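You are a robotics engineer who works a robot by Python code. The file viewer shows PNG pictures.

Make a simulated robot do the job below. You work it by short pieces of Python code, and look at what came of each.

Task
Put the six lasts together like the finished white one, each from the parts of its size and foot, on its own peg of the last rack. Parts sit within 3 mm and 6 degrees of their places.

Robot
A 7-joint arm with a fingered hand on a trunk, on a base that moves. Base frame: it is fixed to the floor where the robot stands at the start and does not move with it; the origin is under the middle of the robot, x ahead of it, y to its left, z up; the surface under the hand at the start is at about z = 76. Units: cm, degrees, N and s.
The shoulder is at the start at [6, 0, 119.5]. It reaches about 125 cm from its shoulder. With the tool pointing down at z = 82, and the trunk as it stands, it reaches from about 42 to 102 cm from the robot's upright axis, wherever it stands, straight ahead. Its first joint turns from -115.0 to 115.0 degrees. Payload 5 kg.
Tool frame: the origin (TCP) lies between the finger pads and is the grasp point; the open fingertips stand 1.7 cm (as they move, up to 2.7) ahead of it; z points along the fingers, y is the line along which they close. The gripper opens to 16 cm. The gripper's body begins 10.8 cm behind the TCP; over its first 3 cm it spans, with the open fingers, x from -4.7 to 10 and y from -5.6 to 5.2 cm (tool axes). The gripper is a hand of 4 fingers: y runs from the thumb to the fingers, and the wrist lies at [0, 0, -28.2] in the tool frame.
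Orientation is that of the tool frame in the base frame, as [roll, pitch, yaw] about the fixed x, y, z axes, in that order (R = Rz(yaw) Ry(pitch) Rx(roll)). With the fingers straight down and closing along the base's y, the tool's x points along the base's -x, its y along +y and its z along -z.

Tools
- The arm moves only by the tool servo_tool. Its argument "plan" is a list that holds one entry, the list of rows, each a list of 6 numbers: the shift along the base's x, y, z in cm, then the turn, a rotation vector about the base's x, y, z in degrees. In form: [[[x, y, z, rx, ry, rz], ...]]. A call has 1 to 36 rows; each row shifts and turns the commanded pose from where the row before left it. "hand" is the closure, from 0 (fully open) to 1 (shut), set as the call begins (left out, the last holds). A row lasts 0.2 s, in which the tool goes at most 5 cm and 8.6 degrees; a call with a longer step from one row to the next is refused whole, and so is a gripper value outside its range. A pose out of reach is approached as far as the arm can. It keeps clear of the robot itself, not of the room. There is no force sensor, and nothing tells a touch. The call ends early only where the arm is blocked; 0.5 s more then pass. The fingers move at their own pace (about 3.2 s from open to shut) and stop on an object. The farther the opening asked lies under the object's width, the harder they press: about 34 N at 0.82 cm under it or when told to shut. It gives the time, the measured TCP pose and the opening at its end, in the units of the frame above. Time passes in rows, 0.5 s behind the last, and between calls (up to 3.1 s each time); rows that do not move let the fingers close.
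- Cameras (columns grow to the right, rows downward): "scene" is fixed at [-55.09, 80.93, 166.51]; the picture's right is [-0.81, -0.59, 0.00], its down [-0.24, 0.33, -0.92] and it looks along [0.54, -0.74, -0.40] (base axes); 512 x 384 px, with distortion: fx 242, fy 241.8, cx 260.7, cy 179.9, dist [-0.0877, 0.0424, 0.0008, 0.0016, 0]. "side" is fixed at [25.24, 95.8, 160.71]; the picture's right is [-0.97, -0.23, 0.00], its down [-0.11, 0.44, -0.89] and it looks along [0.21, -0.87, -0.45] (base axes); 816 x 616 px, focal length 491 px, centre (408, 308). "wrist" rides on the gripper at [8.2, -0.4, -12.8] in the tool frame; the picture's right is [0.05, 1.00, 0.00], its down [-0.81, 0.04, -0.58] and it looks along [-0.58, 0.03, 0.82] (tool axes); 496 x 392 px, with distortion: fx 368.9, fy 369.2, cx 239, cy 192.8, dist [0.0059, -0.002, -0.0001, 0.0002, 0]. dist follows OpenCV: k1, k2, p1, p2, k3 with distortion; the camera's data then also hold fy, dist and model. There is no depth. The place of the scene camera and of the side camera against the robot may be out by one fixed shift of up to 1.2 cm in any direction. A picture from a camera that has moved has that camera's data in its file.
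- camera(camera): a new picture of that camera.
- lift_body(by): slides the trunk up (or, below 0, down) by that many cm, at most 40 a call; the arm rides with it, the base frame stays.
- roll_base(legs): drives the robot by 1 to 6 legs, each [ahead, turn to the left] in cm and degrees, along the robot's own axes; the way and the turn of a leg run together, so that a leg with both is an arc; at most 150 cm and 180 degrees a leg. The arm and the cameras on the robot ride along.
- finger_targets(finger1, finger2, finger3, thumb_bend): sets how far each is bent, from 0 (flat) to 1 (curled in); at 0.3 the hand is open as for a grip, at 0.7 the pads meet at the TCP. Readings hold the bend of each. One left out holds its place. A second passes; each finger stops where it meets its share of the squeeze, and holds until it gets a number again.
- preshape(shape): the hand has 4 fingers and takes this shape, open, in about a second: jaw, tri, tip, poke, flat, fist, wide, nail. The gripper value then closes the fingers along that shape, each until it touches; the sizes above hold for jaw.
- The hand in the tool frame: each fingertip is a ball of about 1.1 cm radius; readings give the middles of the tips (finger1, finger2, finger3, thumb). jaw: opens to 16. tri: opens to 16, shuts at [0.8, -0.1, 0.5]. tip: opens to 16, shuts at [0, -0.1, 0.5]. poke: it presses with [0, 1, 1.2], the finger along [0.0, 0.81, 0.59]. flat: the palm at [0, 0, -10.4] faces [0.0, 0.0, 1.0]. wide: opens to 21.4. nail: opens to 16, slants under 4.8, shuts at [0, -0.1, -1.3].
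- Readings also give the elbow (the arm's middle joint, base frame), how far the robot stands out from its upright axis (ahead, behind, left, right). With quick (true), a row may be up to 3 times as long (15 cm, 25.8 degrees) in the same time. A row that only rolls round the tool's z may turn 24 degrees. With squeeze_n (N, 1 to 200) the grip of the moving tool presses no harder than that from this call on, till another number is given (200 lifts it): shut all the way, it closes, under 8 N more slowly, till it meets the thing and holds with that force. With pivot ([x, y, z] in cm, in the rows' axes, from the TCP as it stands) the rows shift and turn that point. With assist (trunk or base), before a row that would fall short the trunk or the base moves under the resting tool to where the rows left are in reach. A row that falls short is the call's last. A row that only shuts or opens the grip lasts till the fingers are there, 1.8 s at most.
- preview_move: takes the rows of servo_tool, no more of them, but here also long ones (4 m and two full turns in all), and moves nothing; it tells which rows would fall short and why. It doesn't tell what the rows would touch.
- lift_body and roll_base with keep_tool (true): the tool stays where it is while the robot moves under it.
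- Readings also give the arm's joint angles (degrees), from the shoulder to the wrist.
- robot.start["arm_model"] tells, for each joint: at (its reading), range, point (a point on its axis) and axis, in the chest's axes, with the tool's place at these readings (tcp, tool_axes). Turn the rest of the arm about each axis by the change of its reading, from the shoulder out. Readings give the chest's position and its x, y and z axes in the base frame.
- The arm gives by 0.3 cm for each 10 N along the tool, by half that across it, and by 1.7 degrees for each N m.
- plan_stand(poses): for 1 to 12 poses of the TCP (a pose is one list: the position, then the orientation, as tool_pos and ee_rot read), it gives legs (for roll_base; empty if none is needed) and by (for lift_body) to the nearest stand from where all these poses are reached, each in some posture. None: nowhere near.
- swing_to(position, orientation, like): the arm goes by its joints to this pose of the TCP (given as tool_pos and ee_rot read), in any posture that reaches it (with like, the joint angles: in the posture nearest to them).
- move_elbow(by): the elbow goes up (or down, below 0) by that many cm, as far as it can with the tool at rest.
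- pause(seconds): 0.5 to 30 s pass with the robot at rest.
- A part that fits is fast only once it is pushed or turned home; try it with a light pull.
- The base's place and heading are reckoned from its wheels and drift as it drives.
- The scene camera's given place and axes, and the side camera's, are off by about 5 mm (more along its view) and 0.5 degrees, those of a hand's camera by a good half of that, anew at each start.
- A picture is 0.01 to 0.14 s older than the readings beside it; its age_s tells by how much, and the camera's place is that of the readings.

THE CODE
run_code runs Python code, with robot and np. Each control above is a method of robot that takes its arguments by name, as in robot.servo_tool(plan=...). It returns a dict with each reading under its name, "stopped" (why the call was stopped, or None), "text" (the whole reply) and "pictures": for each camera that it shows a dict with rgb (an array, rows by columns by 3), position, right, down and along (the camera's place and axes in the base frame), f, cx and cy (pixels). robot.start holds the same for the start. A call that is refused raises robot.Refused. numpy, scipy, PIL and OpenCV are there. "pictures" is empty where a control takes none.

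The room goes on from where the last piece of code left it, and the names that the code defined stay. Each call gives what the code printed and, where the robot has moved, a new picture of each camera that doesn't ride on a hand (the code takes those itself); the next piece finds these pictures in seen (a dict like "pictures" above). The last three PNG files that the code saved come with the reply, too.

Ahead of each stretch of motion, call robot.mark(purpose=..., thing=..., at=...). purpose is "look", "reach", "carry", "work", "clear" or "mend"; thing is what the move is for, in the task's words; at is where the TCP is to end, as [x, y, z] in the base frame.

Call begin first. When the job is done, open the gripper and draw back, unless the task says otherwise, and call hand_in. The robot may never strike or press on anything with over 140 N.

Request:
begin()

```text
The code runs in /workdir/runs/start0.
t: 0.0
tool_pos: [63.53, -29.13, 102.67]
ee_rot: [-179.9, 0.0, -179.9]
grip_width: 15.98
shape: jaw
bend: [0.3, 0.3, 0.3, 0.3]
fingertips: [[3.01, 9.02, 0.64], [-0.01, 9.02, 0.71], [-3.05, 8.99, 0.62], [-0.07, -9.18, 0.42]]
joint angles: [44.2, 32.2, 22.6, 104.7, -16.4, 46.3, -103.4]
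elbow: [28.58, -19.77, 159.78]
trunk travel left (down, up): [-55.0, 44.0]
robot x, y, heading: [0.04, 0.22, 0.2]
stands out: [69.8, 31.0, 35.0, 40.0]
chest position: [0.03, 0.02, 119.44]
chest axes: [[1.0, 0.0, -0.0001], [0.0, 1.0, 0.0001], [0.0001, -0.0001, 1.0]]
at 0 s; pictures: scene, side
```

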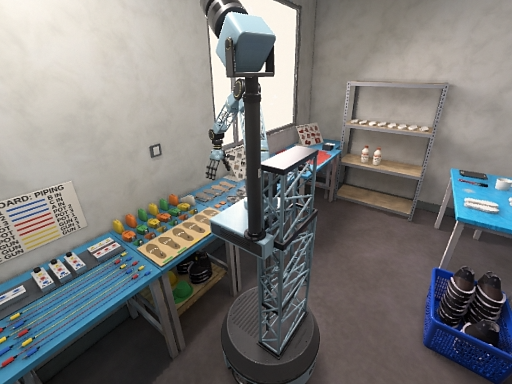

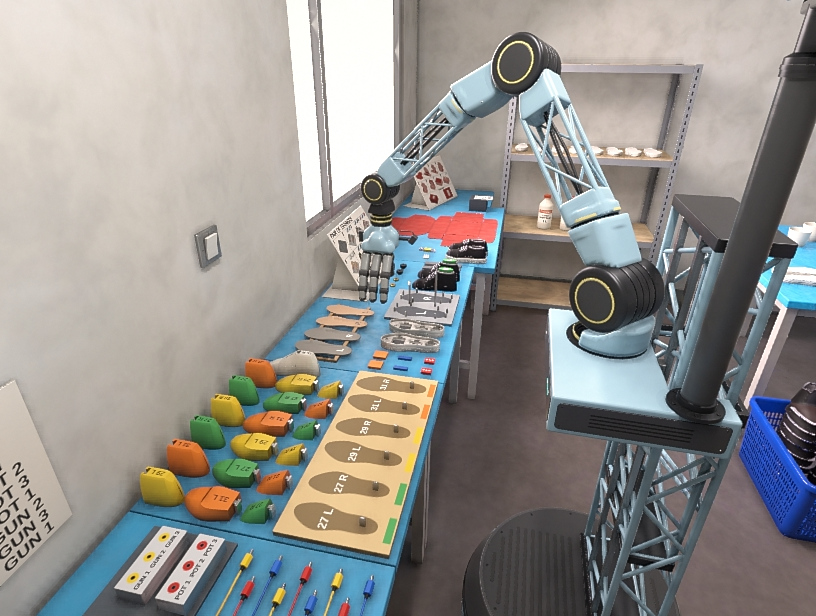

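```python
import cv2, json
from PIL import Image
print({k:(v if k!='pictures' else list(v.keys())) for k,v in robot.start.items()})
r=robot.camera(camera='side')
p=r['pictures']['side']
print({k:v for k,v in p.items() if k!='rgb'})
im=Image.fromarray(p['rgb']).crop((120,330,460,580)).resize((1360,1000),Image.LANCZOS); im.save('side_crop.png')
r=robot.camera(camera='wrist')
p=r['pictures']['wrist']
print({k:v for k,v in p.items() if k!='rgb'})
Image.fromarray(p['rgb']).resize((992,784),Image.LANCZOS).save('w.png')
r=robot.camera(camera='scene')
p=r['pictures']['scene']
print({k:v for k,v in p.items() if k!='rgb'})
Image.fromarray(p['rgb']).crop((90,160,270,290)).resize((1080,780),Image.LANCZOS).save('sc.png')
```

```text
{'stopped': None, 'text': 't: 0.0\ntool_pos: [63.53, -29.13, 102.67]\nee_rot: [-179.9, 0.0, -179.9]\ngrip_width: 15.98\nshape: jaw\nbend: [0.3, 0.3, 0.3, 0.3]\nfingertips: [[3.01, 9.02, 0.64], [-0.01, 9.02, 0.71], [-3.05, 8.99, 0.62], [-0.07, -9.18, 0.42]]\njoint angles: [44.2, 32.2, 22.6, 104.7, -16.4, 46.3, -103.4]\nelbow: [28.58, -19.77, 159.78]\ntrunk travel left (down, up): [-55.0, 44.0]\nrobot x, y, heading: [0.04, 0.22, 0.2]\nstands out: [69.8, 31.0, 35.0, 40.0]\nchest position: [0.03, 0.02, 119.44]\nchest axes: [[1.0, 0.0, -0.0001], [0.0, 1.0, 0.0001], [0.0001, -0.0001, 1.0]]', 't': 0.0, 'tool_pos': [63.53, -29.13, 102.67], 'ee_rot': [-179.9, 0.0, -179.9], 'grip_width': 15.98, 'shape': 'jaw', 'bend': [0.3, 0.3, 0.3, 0.3], 'fingertips': [[3.01, 9.02, 0.64], [-0.01, 9.02, 0.71], [-3.05, 8.99, 0.62], [-0.07, -9.18, 0.42]], 'joint angles': [44.2, 32.2, 22.6, 104.7, -16.4, 46.3, -103.4], 'elbow': [28.58, -19.77, 159.78], 'trunk travel left (down, up)': [-55.0, 44.0], 'robot x, y, heading': [0.04, 0.22, 0.2], 'stands out': [69.8, 31.0, 35.0, 40.0], 'chest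 position': [0.03, 0.02, 119.44], 'chest axes': [[1.0, 0.0, -0.0001], [0.0, 1.0, 0.0001], [0.0001, -0.0001, 1.0]], 'pictures': ['scene', 'wrist', 'side'], 'arm_model': {'at': [44.24, 32.19, 22.61, 104.71, -16.38, 46.3, -103.35], 'range': [[-112.0, 112.0], [-18.0, 155.0], [-147.0, 147.0], [2.0, 147.0], [-164.0, 164.0], [-115.0, 115.0], [-172.0, 172.0]], 'point': [[5.99, 0.01, -9.99], [5.99, 0.01, 0.01], [11.71, -5.56, 12.68], [28.62, -19.7, 40.14], [41.5, -24.01, 32.95], [63.56, -29.22, 11.32], [63.56, -29.22, 4.32]], 'axis': [[0.0001, -0.0001, -1.0], [0.6976, 0.7165, 0.0], [0.3816, -0.3715, 0.8464], [0.4109, 0.8884, 0.2047], [0.704, -0.1665, -0.6904], [0.2309, 0.973, 0.0008], [0.0007, 0.0007, -1.0]], 'slides': [False, False, False, False, False, False, False], 'tcp': [63.58, -29.21, -16.85], 'tool_axes': [[-1.0, -0.0001, -0.0007], [-0.0001, 1.0, 0.0007], [0.0007, 0.0007, -1.0]]}}
{'position': array([ 25.24,  95.8 , 160.71]), 'right': array([-0.9724, -0.2332,  0.    ]), 'down': array([-0.1052,  0.4387, -0.8925]), 'along': array([ 0.2082, -0.8679, -0.4511]), 'f': 490.9, 'cx': 408.0, 'cy': 308.0, 'age_s': 0.039}
{'position': array([ 55.39, -29.79, 115.43]), 'right': array([-5.130e-02,  9.987e-01,  3.000e-04]), 'down': array([0.8151, 0.0418, 0.5777]), 'along': array([ 0.577 ,  0.0299, -0.8162]), 'f': 368.9, 'cx': 239.0, 'cy': 192.8, 'fy': 369.2, 'dist': array([ 0.0059, -0.002 , -0.0001,  0.0002,  0.    ]), 'model': 'radial', 'age_s': 0.034}
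{'position': array([-55.09,  80.93, 166.51]), 'right': array([-0.8089, -0.588 ,  0.    ]), 'down': array([-0.2365,  0.3254, -0.9155]), 'along': array([ 0.5383, -0.7405, -0.4023]), 'f': 242.0, 'cx': 260.7, 'cy': 179.9, 'fy': 241.8, 'dist': array([-0.0877,  0.0424,  0.0008,  0.0016,  0.    ]), 'model': 'radial', 'age_s': 0.032}
at 0 s; pictures: side_crop.png, w.png, sc.png
```

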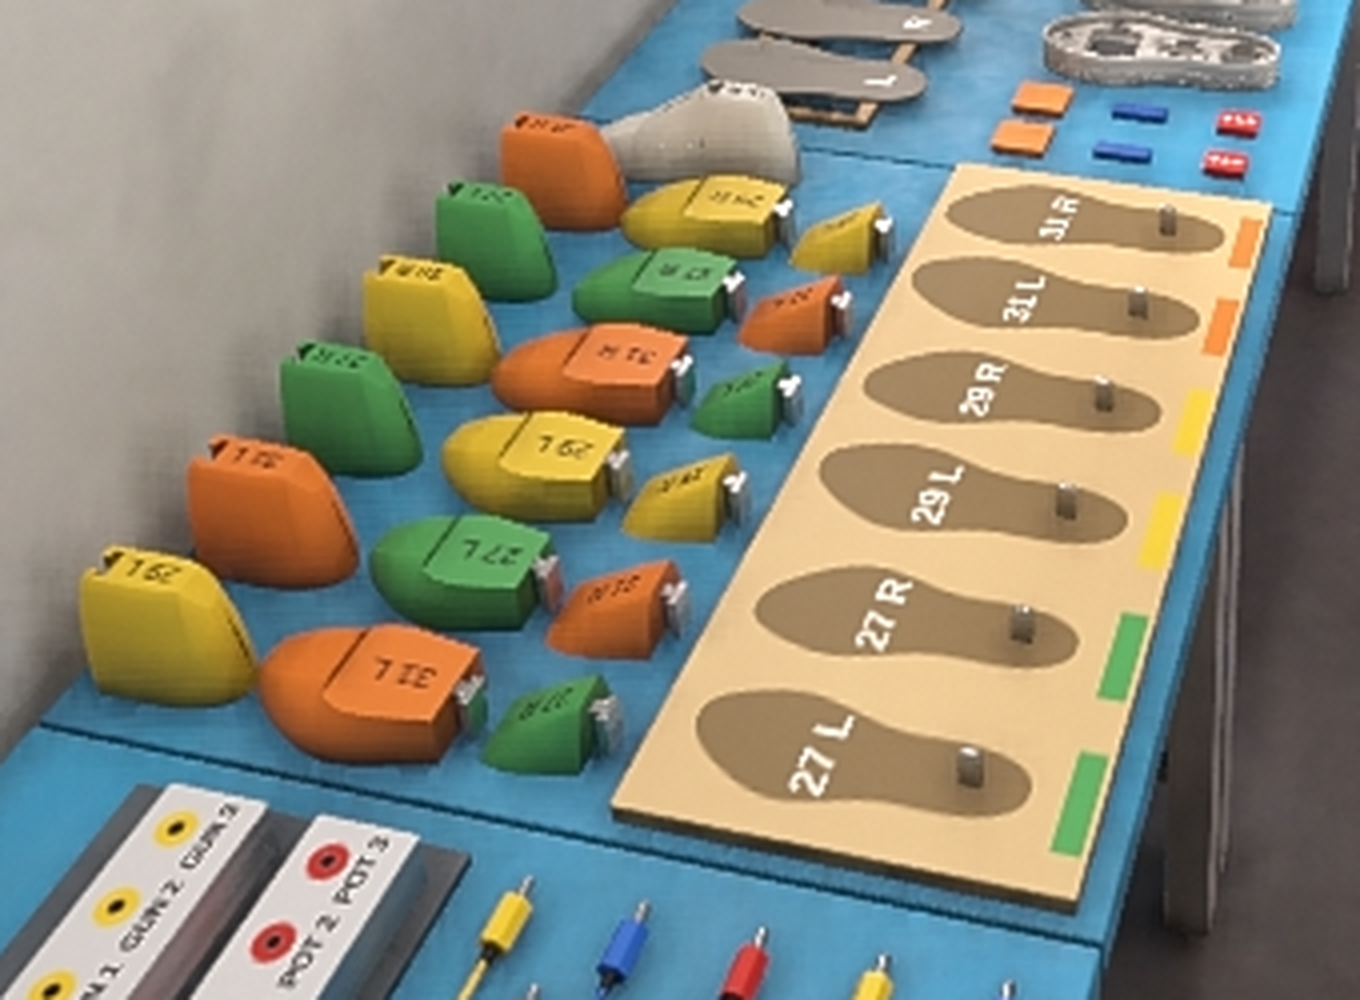

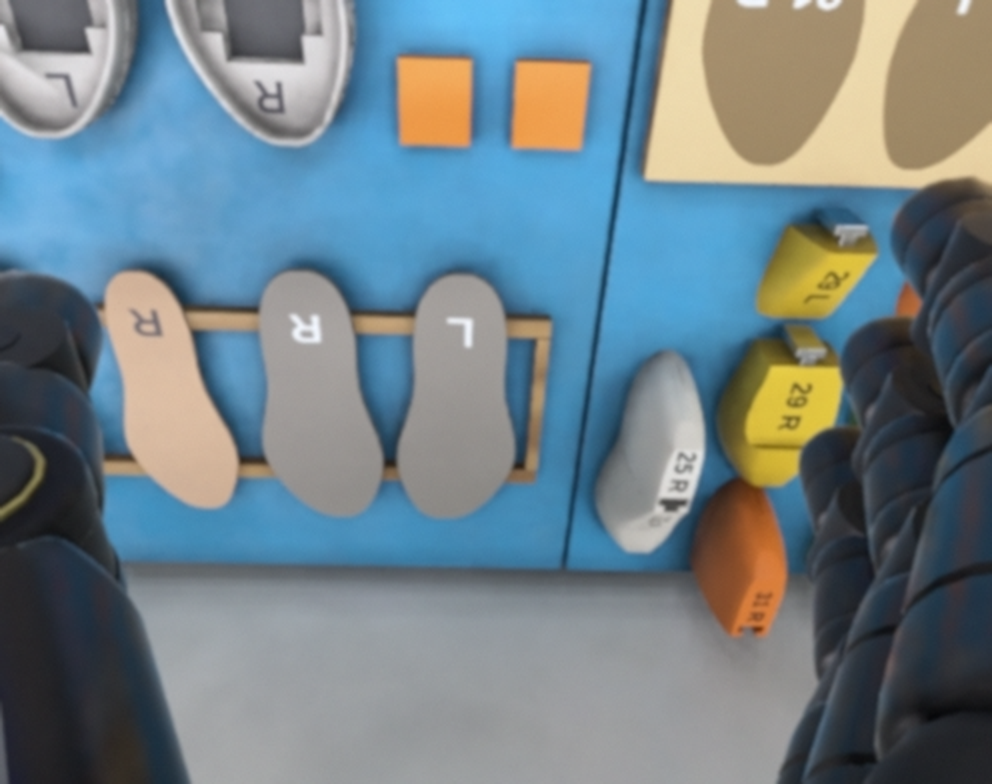

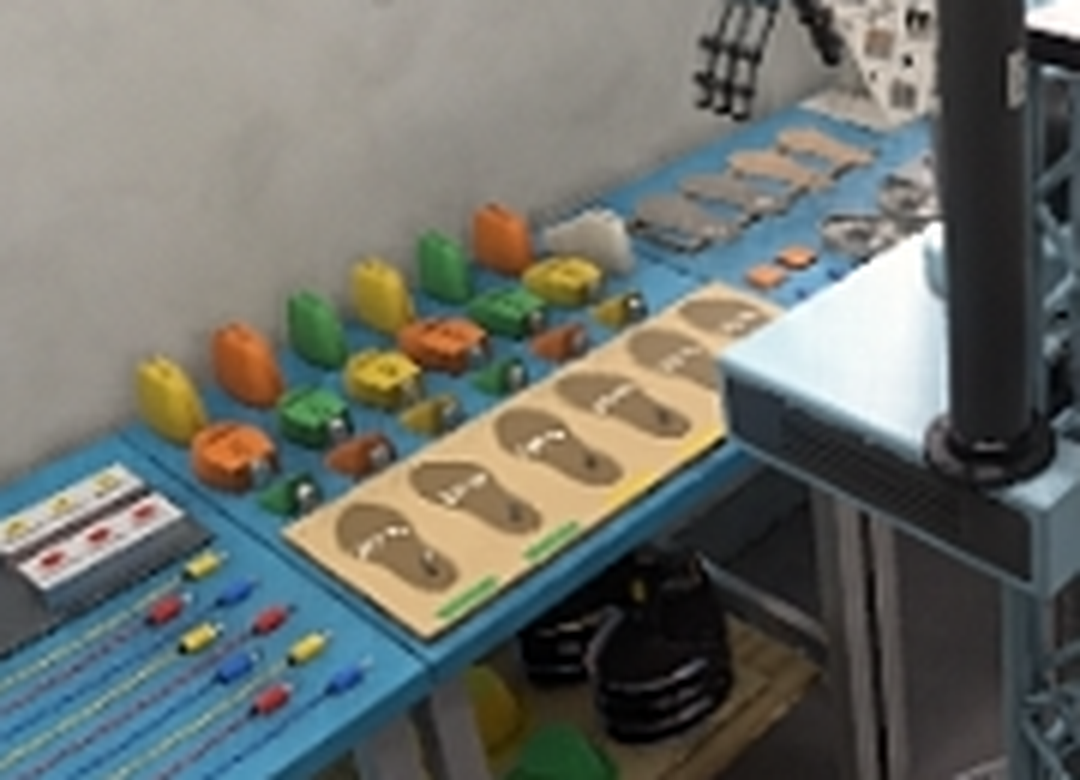

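```python
from scipy.spatial.transform import Rotation as Rot
def grab(cam,n=8):
    acc=None
    for i in range(n):
        p=robot.camera(camera=cam)['pictures'][cam]
        a=p['rgb'].astype(np.float32)
        acc=a if acc is None else acc+a
    p=dict(p); p['rgb']=(acc/n)
    return p
def crop(p,box,s,name,grid=0,gamma=1.0):
    a=p['rgb'] if isinstance(p,dict) else p
    x0,y0,x1,y1=box
    c=np.clip(a[y0:y1,x0:x1],0,255).astype(np.float32)
    c=cv2.resize(c,None,fx=s,fy=s,interpolation=cv2.INTER_CUBIC)
    c=np.clip(c,0,255)
    c=(255*(c/255)**gamma).astype(np.uint8)
    c=np.ascontiguousarray(c)
    if grid:
        for x in range((x0//grid+1)*grid,x1,grid):
            X=int((x-x0+0.5)*s); cv2.line(c,(X,0),(X,8),(255,0,255),1); cv2.putText(c,str(x),(X-12,20),0,0.4,(255,0,255),1)
        for y in range((y0//grid+1)*grid,y1,grid):
            Y=int((y-y0+0.5)*s); cv2.line(c,(0,Y),(8,Y),(255,0,255),1); cv2.putText(c,str(y),(10,Y+4),0,0.4,(255,0,255),1)
    Image.fromarray(c).save(name)
    return c
S0=grab('side',16); W0=grab('wrist',16); C0=grab('scene',16)
crop(S0,(130,420,310,535),8,'a.png',10)
crop(S0,(190,340,360,455),8,'b.png',10)
crop(W0,(280,85,460,330),5,'c.png',10)
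import os; print(os.getcwd(), os.listdir('.'))
```

```text
/workdir/runs/start0 ['now.json', '.link', '.new', 'a.png', '.mark', 'side_crop.png', 'c.png', 'sc.png', 'w.png', '.shown', 'printed.txt', 'pics', 'b.png']
at 0 s; pictures: a.png, b.png, c.png
```

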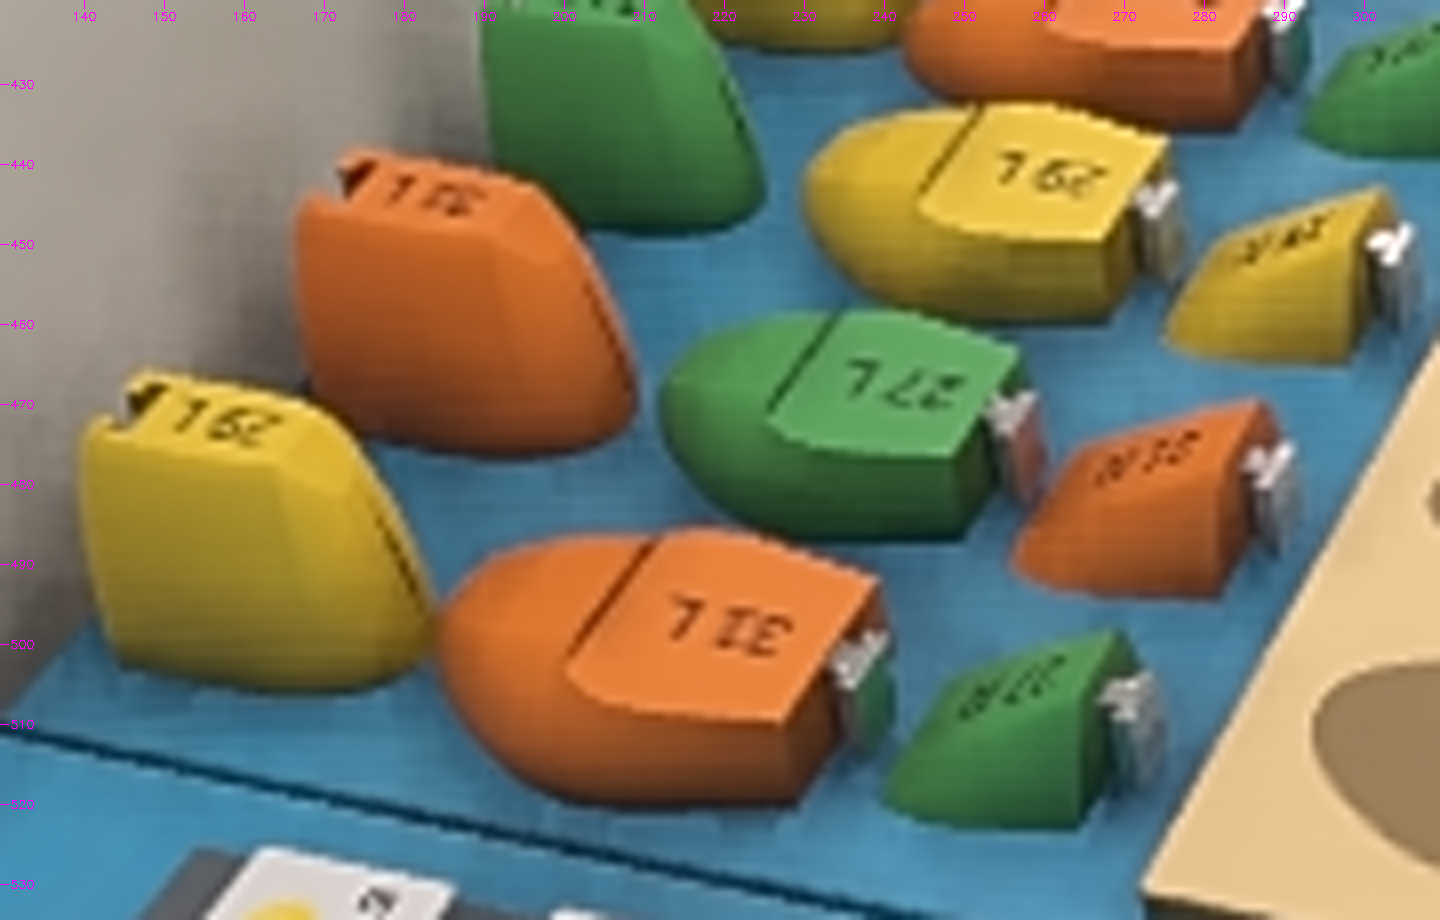

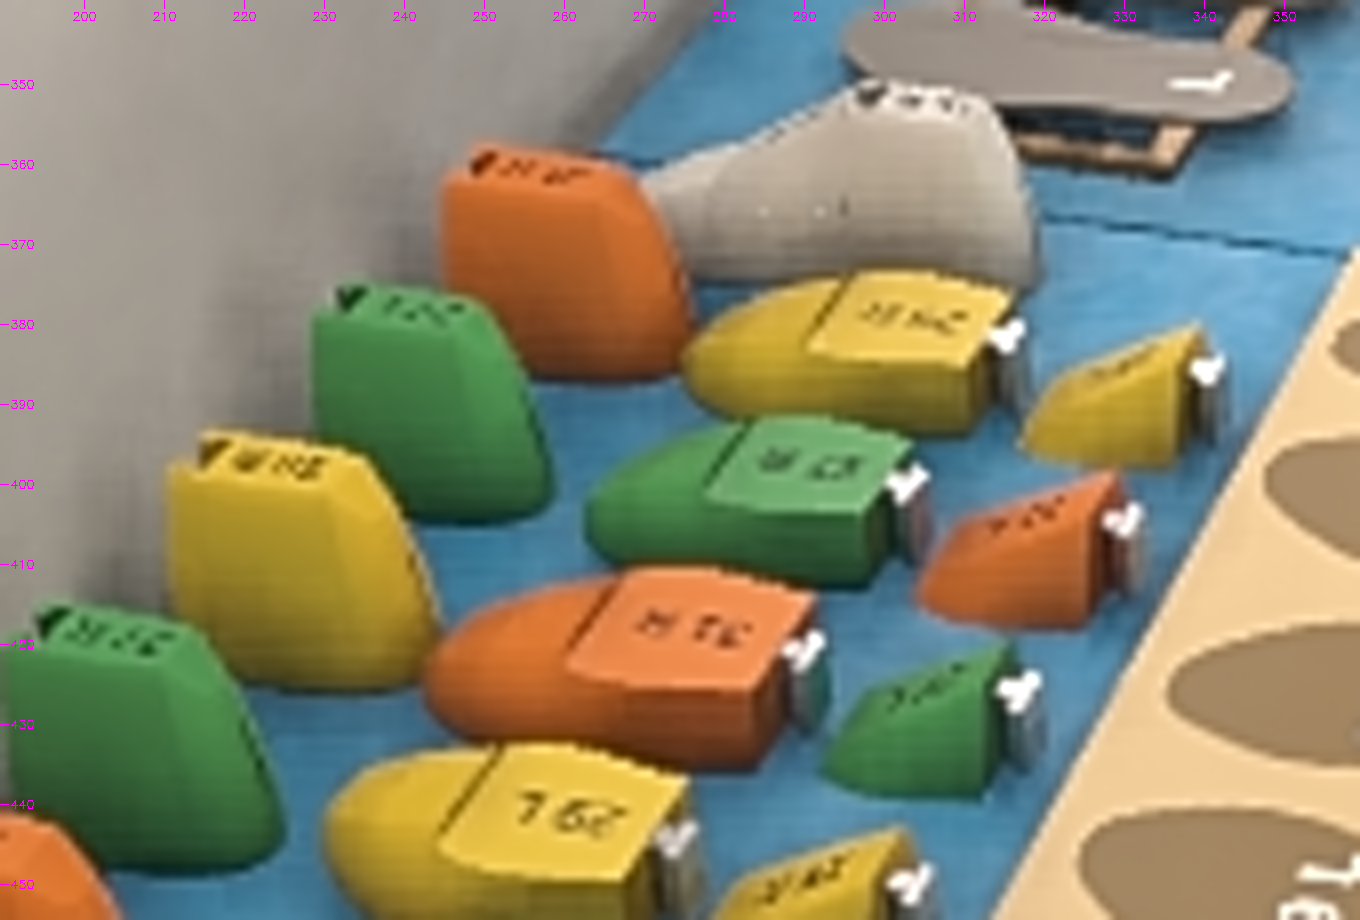

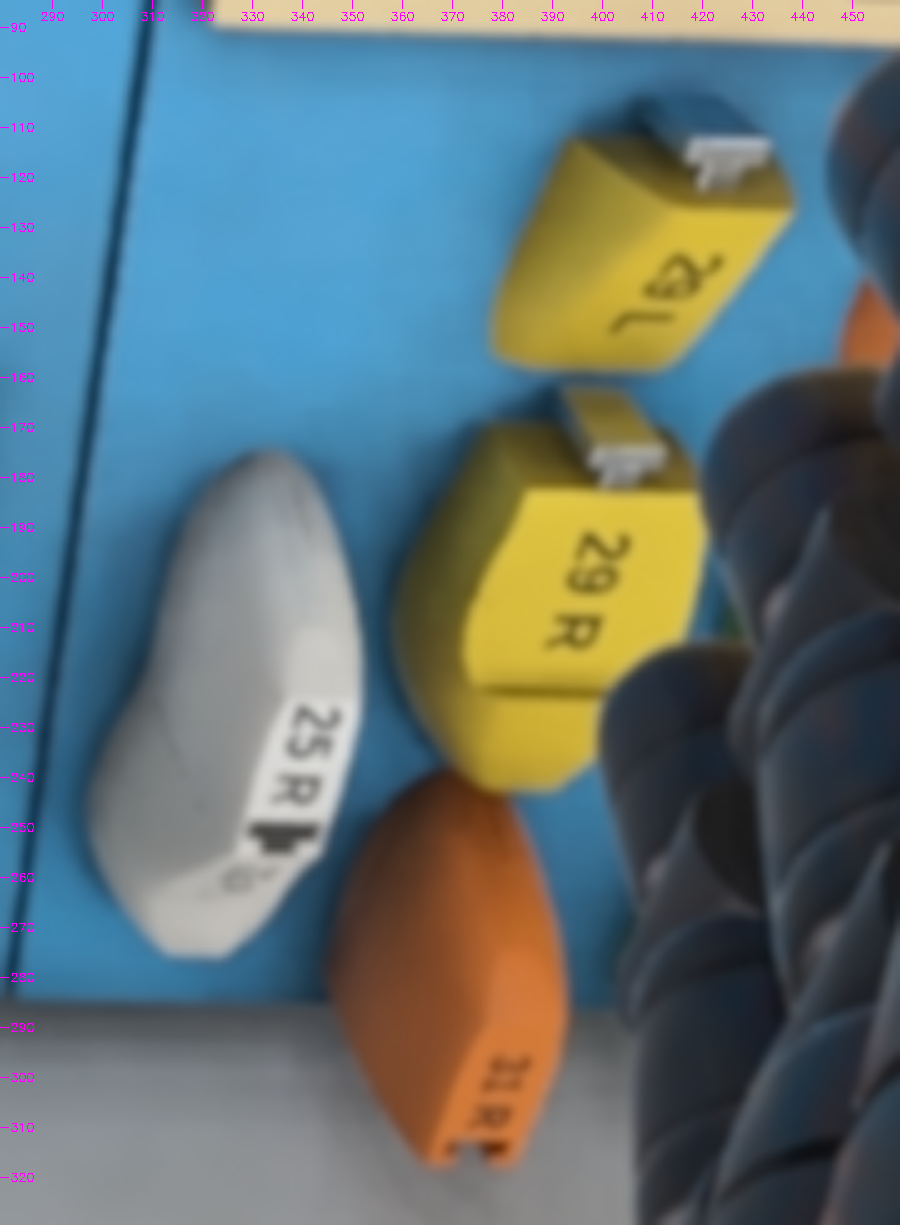

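```python
def camR(p): return np.array([p['right'],p['down'],p['along']],float)
def Kof(p): return np.array([[p['f'],0,p['cx']],[0,p.get('fy',p['f']),p['cy']],[0,0,1.]])
def dist(p): return np.array(p.get('dist',np.zeros(5)),float)
def proj(p,X):
    X=np.asarray(X,float); sh=X.shape[:-1]
    c=(X.reshape(-1,3)-np.array(p['position']))@camR(p).T
    x=c[:,0]/c[:,2]; y=c[:,1]/c[:,2]; k1,k2,p1,p2,k3=dist(p); r2=x*x+y*y
    g=1+k1*r2+k2*r2*r2+k3*r2**3
    xd=x*g+2*p1*x*y+p2*(r2+2*x*x); yd=y*g+p1*(r2+2*y*y)+2*p2*x*y
    return np.stack([p['f']*xd+p['cx'],p.get('fy',p['f'])*yd+p['cy']],-1).reshape(sh+(2,))
def ray(p,uv):
    uv=np.asarray(uv,float).reshape(-1,1,2)
    n=cv2.undistortPoints(uv,Kof(p),dist(p)).reshape(-1,2)
    d=np.c_[n,np.ones(len(n))]@camR(p)
    return d/np.linalg.norm(d,axis=1,keepdims=True)
def onz(p,uv,z):
    d=ray(p,uv); o=np.array(p['position'],float)
    t=(z-o[2])/d[:,2]
    return np.squeeze(o+d*t[:,None])
def tri(ps,uvs):
    A=np.zeros((3,3));b=np.zeros(3)
    for p,uv in zip(ps,uvs):
        d=ray(p,uv)[0];M=np.eye(3)-np.outer(d,d);A+=M;b+=M@np.array(p['position'])
    X=np.linalg.solve(A,b)
    return X,[np.round(proj(p,X)-uv,1) for p,uv in zip(ps,uvs)]
def ortho(p,z,xr,yr,s,name=None,grid=5):
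    # image: up = +x, left = +y
    xs=np.arange(xr[1],xr[0],-1/s); ys=np.arange(yr[1],yr[0],-1/s)
    Y,X=np.meshgrid(ys,xs); P=np.stack([X,Y,np.full_like(X,z)],-1)
    uv=proj(p,P).astype(np.float32)
    im=cv2.remap(np.asarray(p['rgb'],np.float32),uv[...,0],uv[...,1],cv2.INTER_CUBIC)
    im=np.clip(im,0,255).astype(np.uint8)
    if grid:
        for x in np.arange(np.ceil(xr[0]/grid)*grid,xr[1],grid):
            v=int(round((xr[1]-x)*s)); cv2.putText(im,'%g'%x,(0,v+4),0,0.4,(255,0,255),1)
            for y in np.arange(np.ceil(yr[0]/grid)*grid,yr[1],grid):
                u=int(round((yr[1]-y)*s)); cv2.drawMarker(im,(u,v),(255,0,255),0,5,1)
        for y in np.arange(np.ceil(yr[0]/grid)*grid,yr[1],grid):
            u=int(round((yr[1]-y)*s)); cv2.putText(im,'%g'%y,(u-10,12),0,0.4,(255,0,255),1)
    if name: Image.fromarray(im).save(name)
    return im
np.set_printoptions(precision=2,suppress=True,linewidth=150)
ortho(S0,76,(35,105),(-25,55),15,'a.png')
ortho(W0,76,(35,105),(-45,5),15,'b.png')
crop(S0,(265,365,445,565),6,'c.png',10)
```

```text
at 0 s; pictures: a.png, b.png, c.png
```

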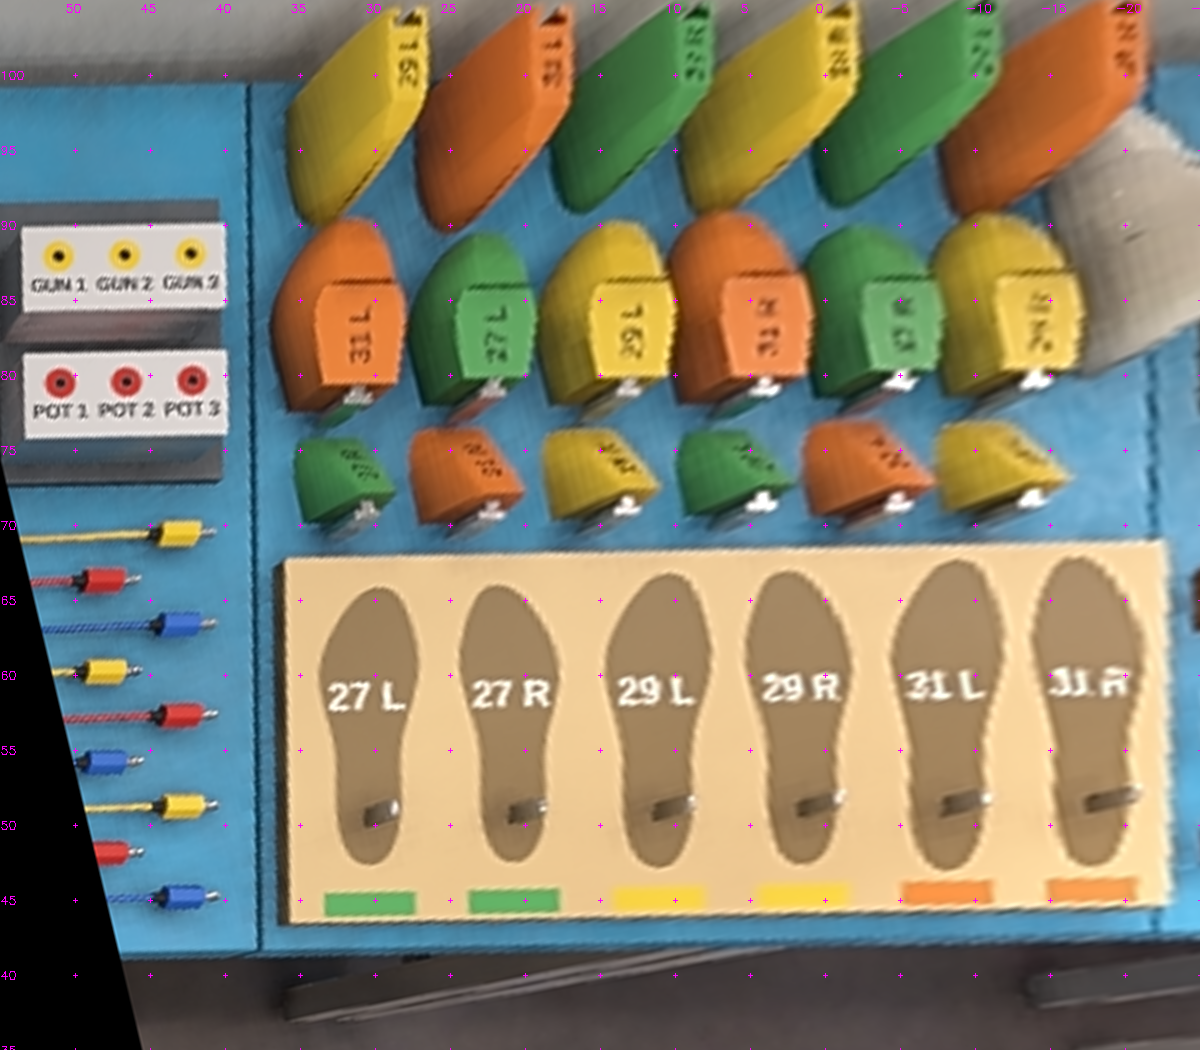

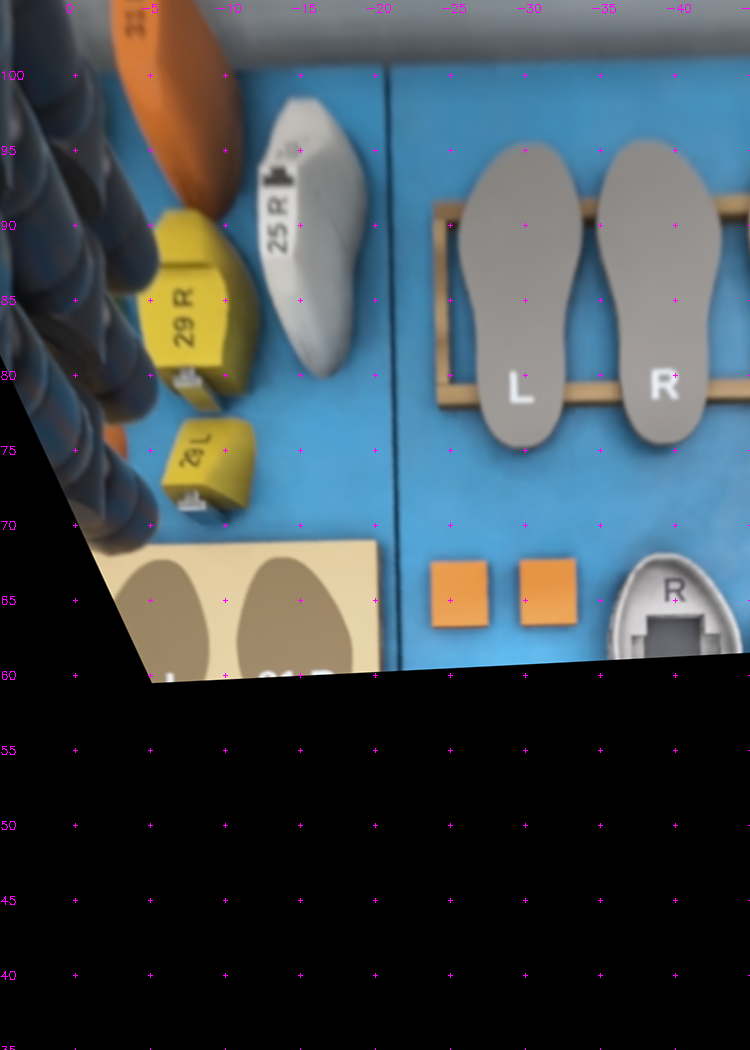

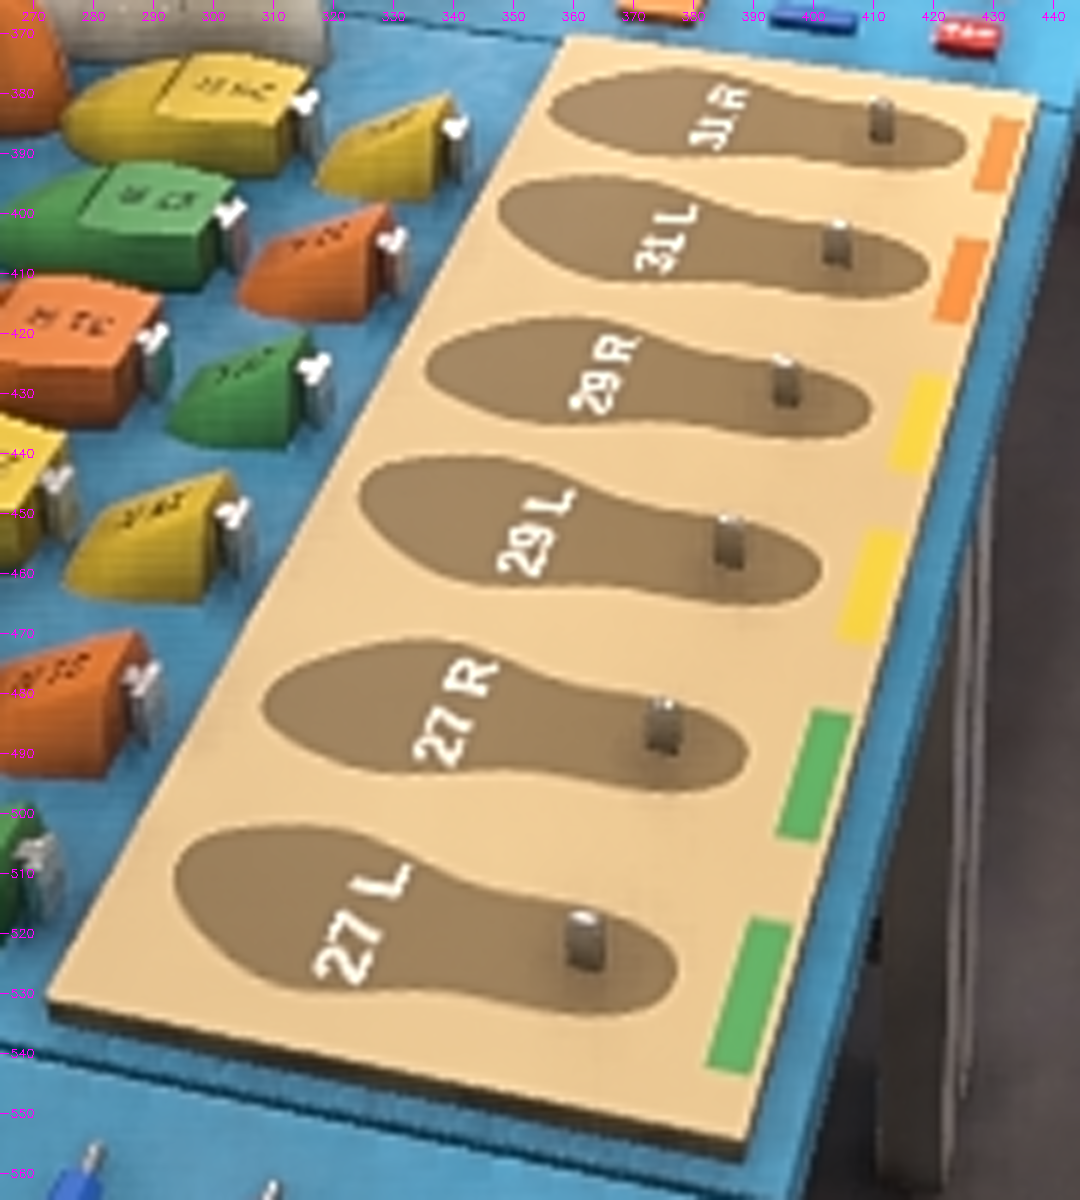

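```python
crop(S0,(335,165,425,315),7,'a.png',10)
crop(C0,(195,120,245,190),14,'b.png',10)
crop(S0,(0,200,400,616),2.5,'c.png',20)
```

```text
at 0 s; pictures: a.png, b.png, c.png
```

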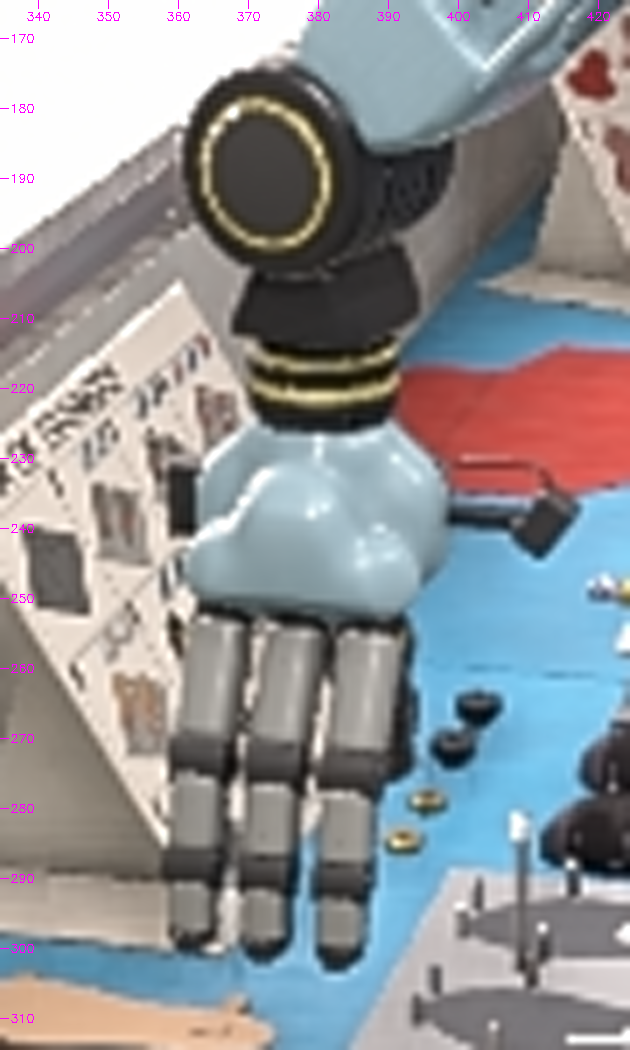

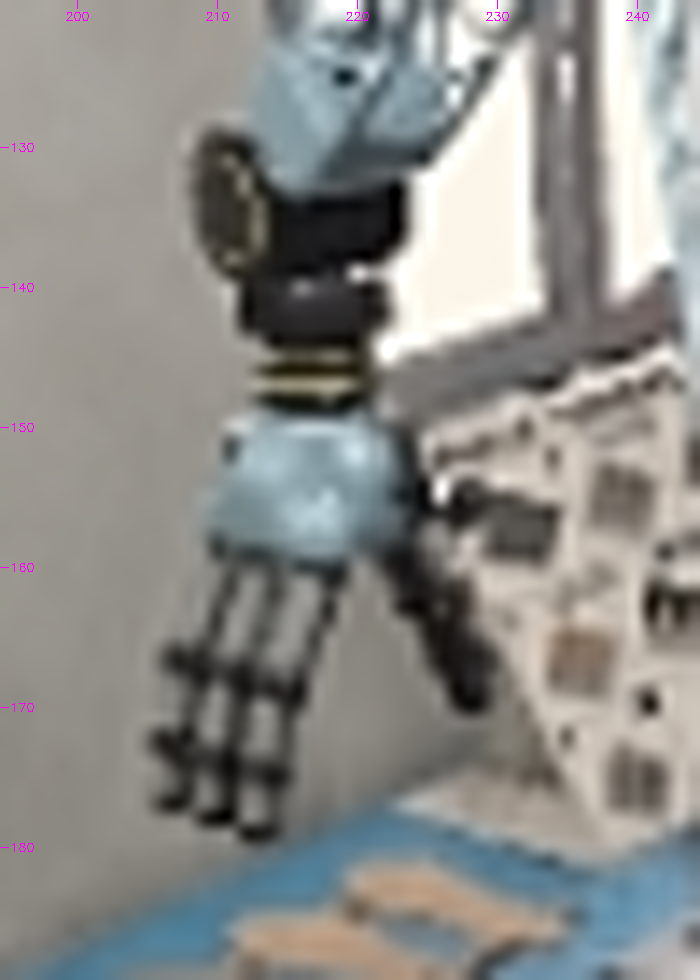

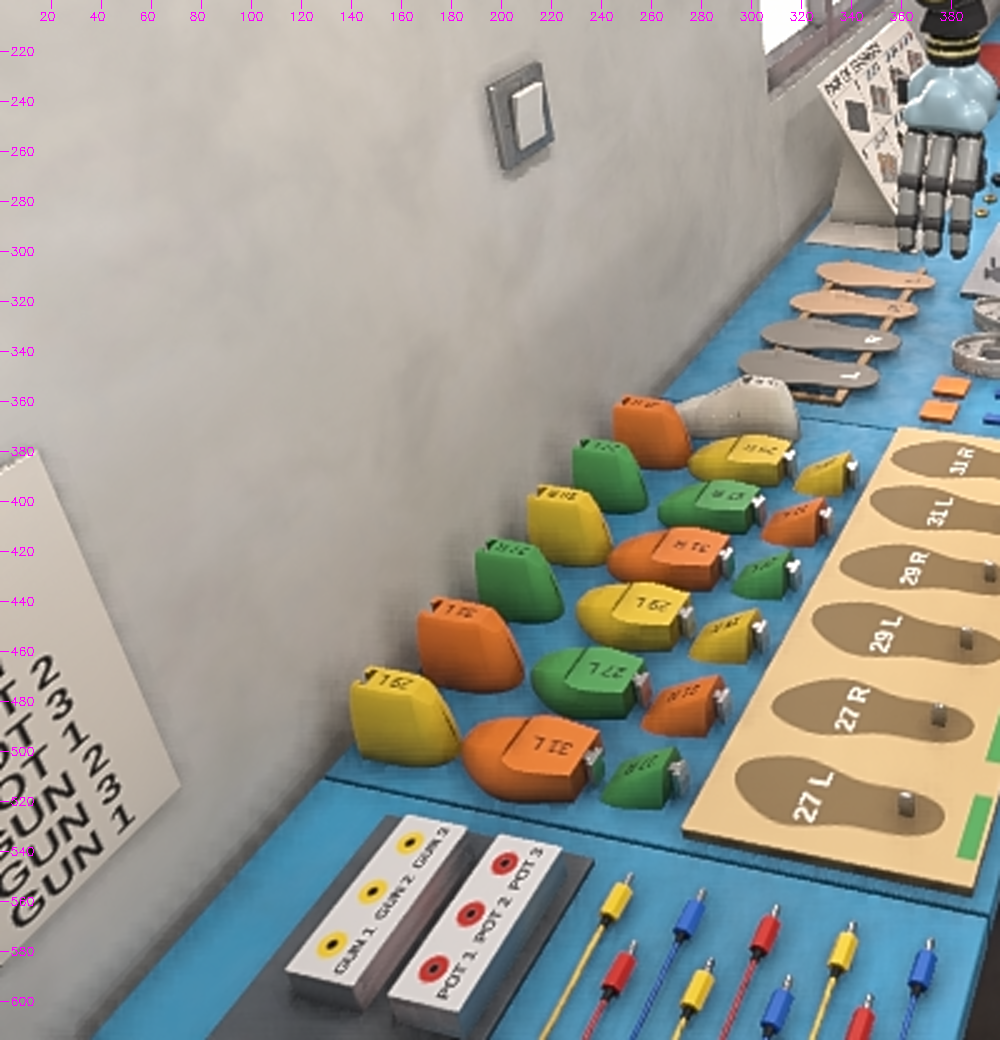

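```python
crop(S0,(180,215,235,275),12,'a.png',5)
crop(C0,(140,135,170,165),24,'b.png',5)
crop(C0,(100,185,230,275),10,'c.png',5)
```

```text
at 0 s; pictures: a.png, b.png, c.png
```

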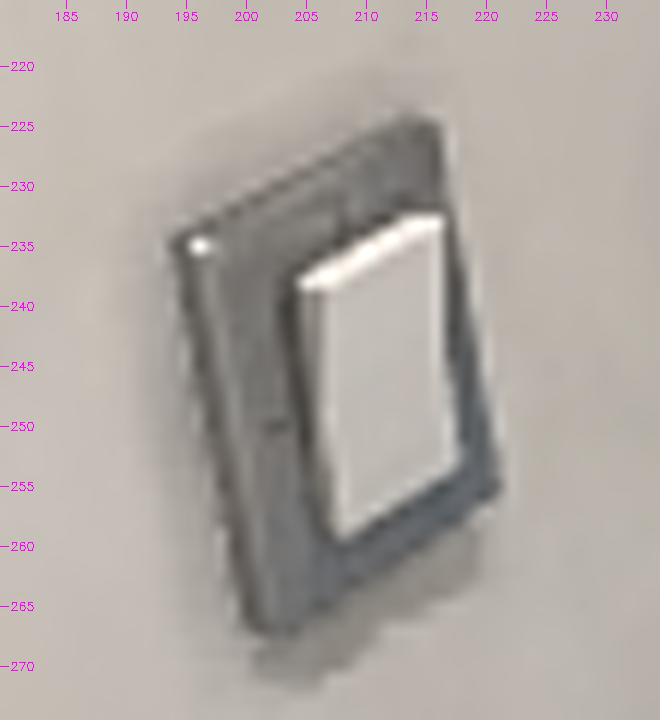

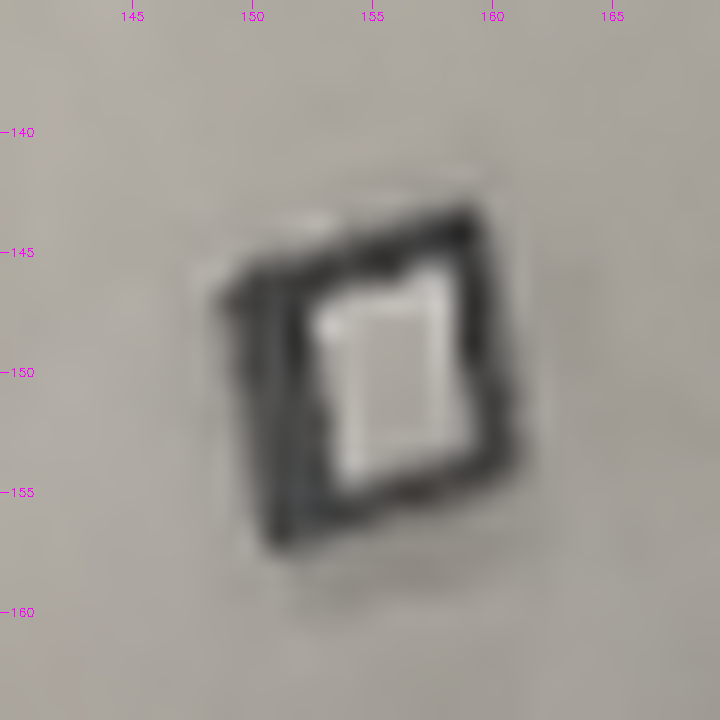

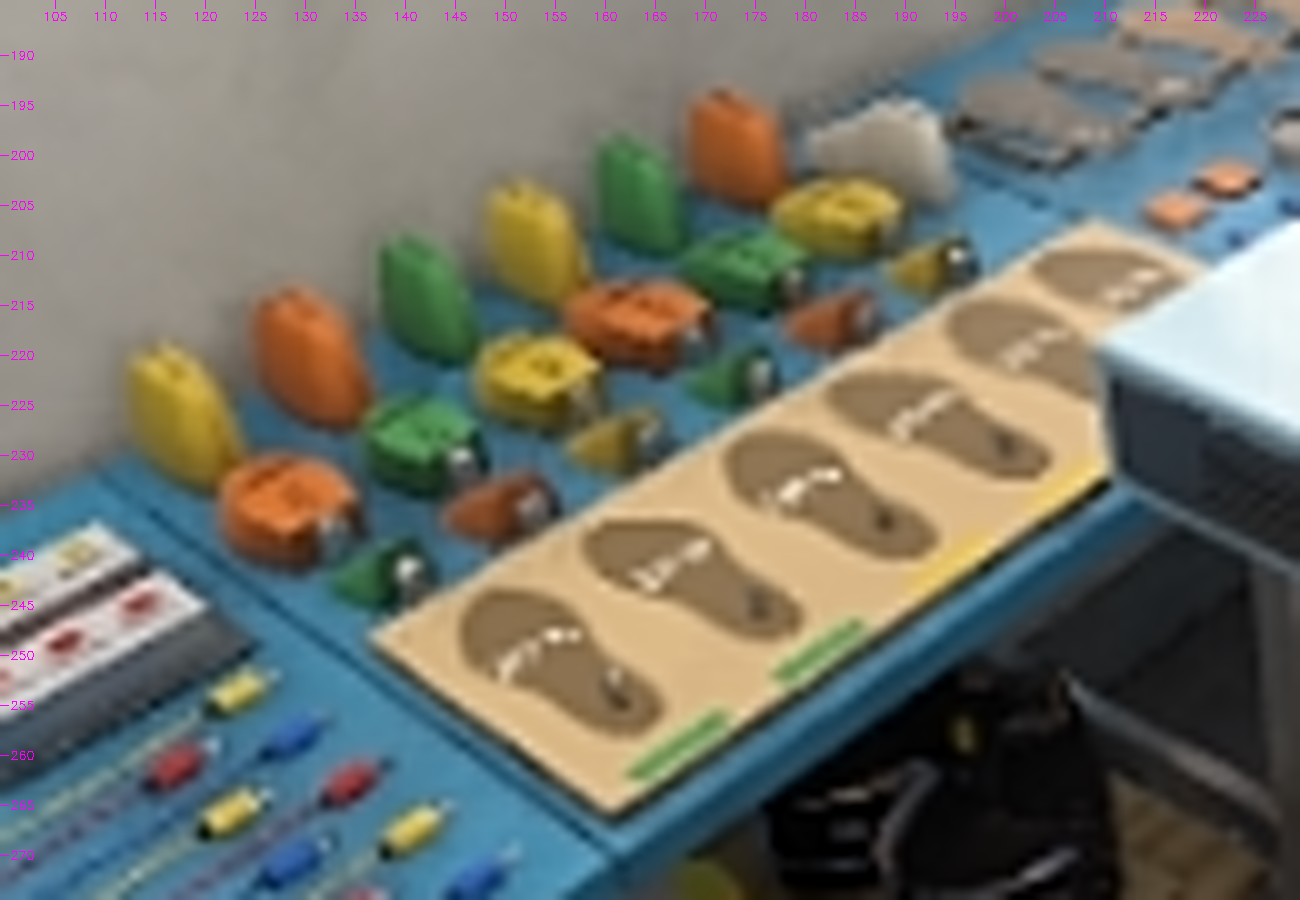

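```python
for n,a,b in [('sw tl',(193.7,234.5),(148.8,146.3)),('sw br',(221,256),(161.3,154.5)),('sw bl',(200,267),(150.6,157.8)),
              ('rack fl',(272.3,530),(136.3,248)),('rack nl',(388.5,554),(160.3,265.5)),('rack fr',(359,370),(209,206.3)),('seam back',(130,510.5),(108.5,231.8)),
              ('29L heel slot',(146,470),(116,220.3)),('31R slot',(249,360),(171.8,194.3))]:
    print(n,tri([S0,C0],[np.array(a),np.array(b)]))
for n,a,b in [('rack fr',(359,370),(322.3,89.7)),('31R slot',(248.5,360),(374.5,315)),('white slot',(298,351.3),(336,252)),('29R rail',(315.5,381.3),(404.5,177)),('29L rail',(340.5,385.5),(425,115.5))]:
    print(n,tri([S0,W0],[np.array(a),np.array(b)]))
cur=np.array(robot.start['tool_pos'])
for tgt in [(96,33,82),(96,-8,82),(96,8,82)]:
  for tilt in (0,10,20):
    print(tgt,tilt,robot.preview_move(plan=[[list(np.array(tgt)-cur)+[0,-tilt,0]]])['text'])
```

```text
sw tl (array([102.51,  -3.25, 122.2 ]), [array([0.4, 2.7]), array([-0. , -0.9])])
sw br (array([101.81, -11.33, 113.97]), [array([0.2, 1.6]), array([ 0. , -0.6])])
sw bl (array([102.5 ,  -3.07, 113.8 ]), [array([0.3, 2.6]), array([ 0. , -0.9])])
rack fl (array([68.5 , 34.83, 74.65]), [array([ 0. , -0.3]), array([-0.1,  0.1])])
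rack nl (array([43.74, 34.87, 75.32]), [array([-0., -1.]), array([-0.2,  0.3])])
rack fr (array([ 69.62, -24.17,  75.08]), [array([-0. , -0.2]), array([-0. ,  0.1])])
seam back (array([101.66,  36.66,  73.01]), [array([-0.2,  1.1]), array([ 0.1, -0.3])])
29L heel slot (array([100.84,  30.54,  79.13]), [array([-0.1,  0.9]), array([ 0.1, -0.3])])
31R slot (array([100.46, -13.75,  80.41]), [array([-0. ,  0.4]), array([ 0. , -0.2])])
rack fr (array([ 68.33, -20.41,  77.72]), [array([-0.3, -0.1]), array([ 0., -1.])])
31R slot (array([97.33, -9.06, 83.89]), [array([0.2, 0.3]), array([-0. ,  0.8])])
white slot (array([ 85.62, -16.77,  83.94]), [array([0., 0.]), array([0. , 0.1])])
29R rail (array([77.46, -9.53, 79.58]), [array([-0.2, -0.1]), array([ 0. , -0.4])])
29L rail (array([70.02, -9.62, 79.32]), [array([-0.2, -0.1]), array([ 0. , -0.4])])
(96, 33, 82) 0 every row is in reach
fingertips at the last pose, as now bent (base frame): [[93.1, 41.9, 81.3], [96.1, 41.9, 81.3], [99.1, 41.9, 81.3], [96.1, 23.7, 81.6]]
(96, 33, 82) 10 every row is in reach
fingertips at the last pose, as now bent (base frame): [[93.2, 41.9, 80.8], [96.2, 41.9, 81.3], [99.1, 41.9, 81.8], [96.1, 23.7, 81.6]]
(96, 33, 82) 20 every row is in reach
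fingertips at the last pose, as now bent (base frame): [[93.5, 41.9, 80.3], [96.3, 41.9, 81.3], [99.1, 41.9, 82.3], [96.2, 23.7, 81.6]]
(96, -8, 82) 0 every row is in reach
fingertips at the last pose, as now bent (base frame): [[93.1, 0.9, 81.3], [96.1, 0.9, 81.3], [99.1, 0.9, 81.3], [96.1, -17.3, 81.6]]
(96, -8, 82) 10 every row is in reach
fingertips at the last pose, as now bent (base frame): [[93.2, 0.9, 80.8], [96.2, 0.9, 81.3], [99.1, 0.9, 81.8], [96.1, -17.3, 81.6]]
(96, -8, 82) 20 every row is in reach
fingertips at the last pose, as now bent (base frame): [[93.5, 0.9, 80.3], [96.3, 0.9, 81.3], [99.1, 0.9, 82.3], [96.2, -17.3, 81.6]]
(96, 8, 82) 0 every row is in reach
fingertips at the last pose, as now bent (base frame): [[93.1, 16.9, 81.3], [96.1, 16.9, 81.3], [99.1, 16.9, 81.3], [96.1, -1.3, 81.6]]
(96, 8, 82) 10 every row is in reach
fingertips at the last pose, as now bent (base frame): [[93.2, 16.9, 80.8], [96.2, 16.9, 81.3], [99.1, 16.9, 81.8], [96.1, -1.3, 81.6]]
(96, 8, 82) 20 every row is in reach
fingertips at the last pose, as now bent (base frame): [[93.5, 16.9, 80.3], [96.3, 16.9, 81.3], [99.1, 16.9, 82.3], [96.2, -1.3, 81.6]]
at 0 s; pictures: scene, side
```

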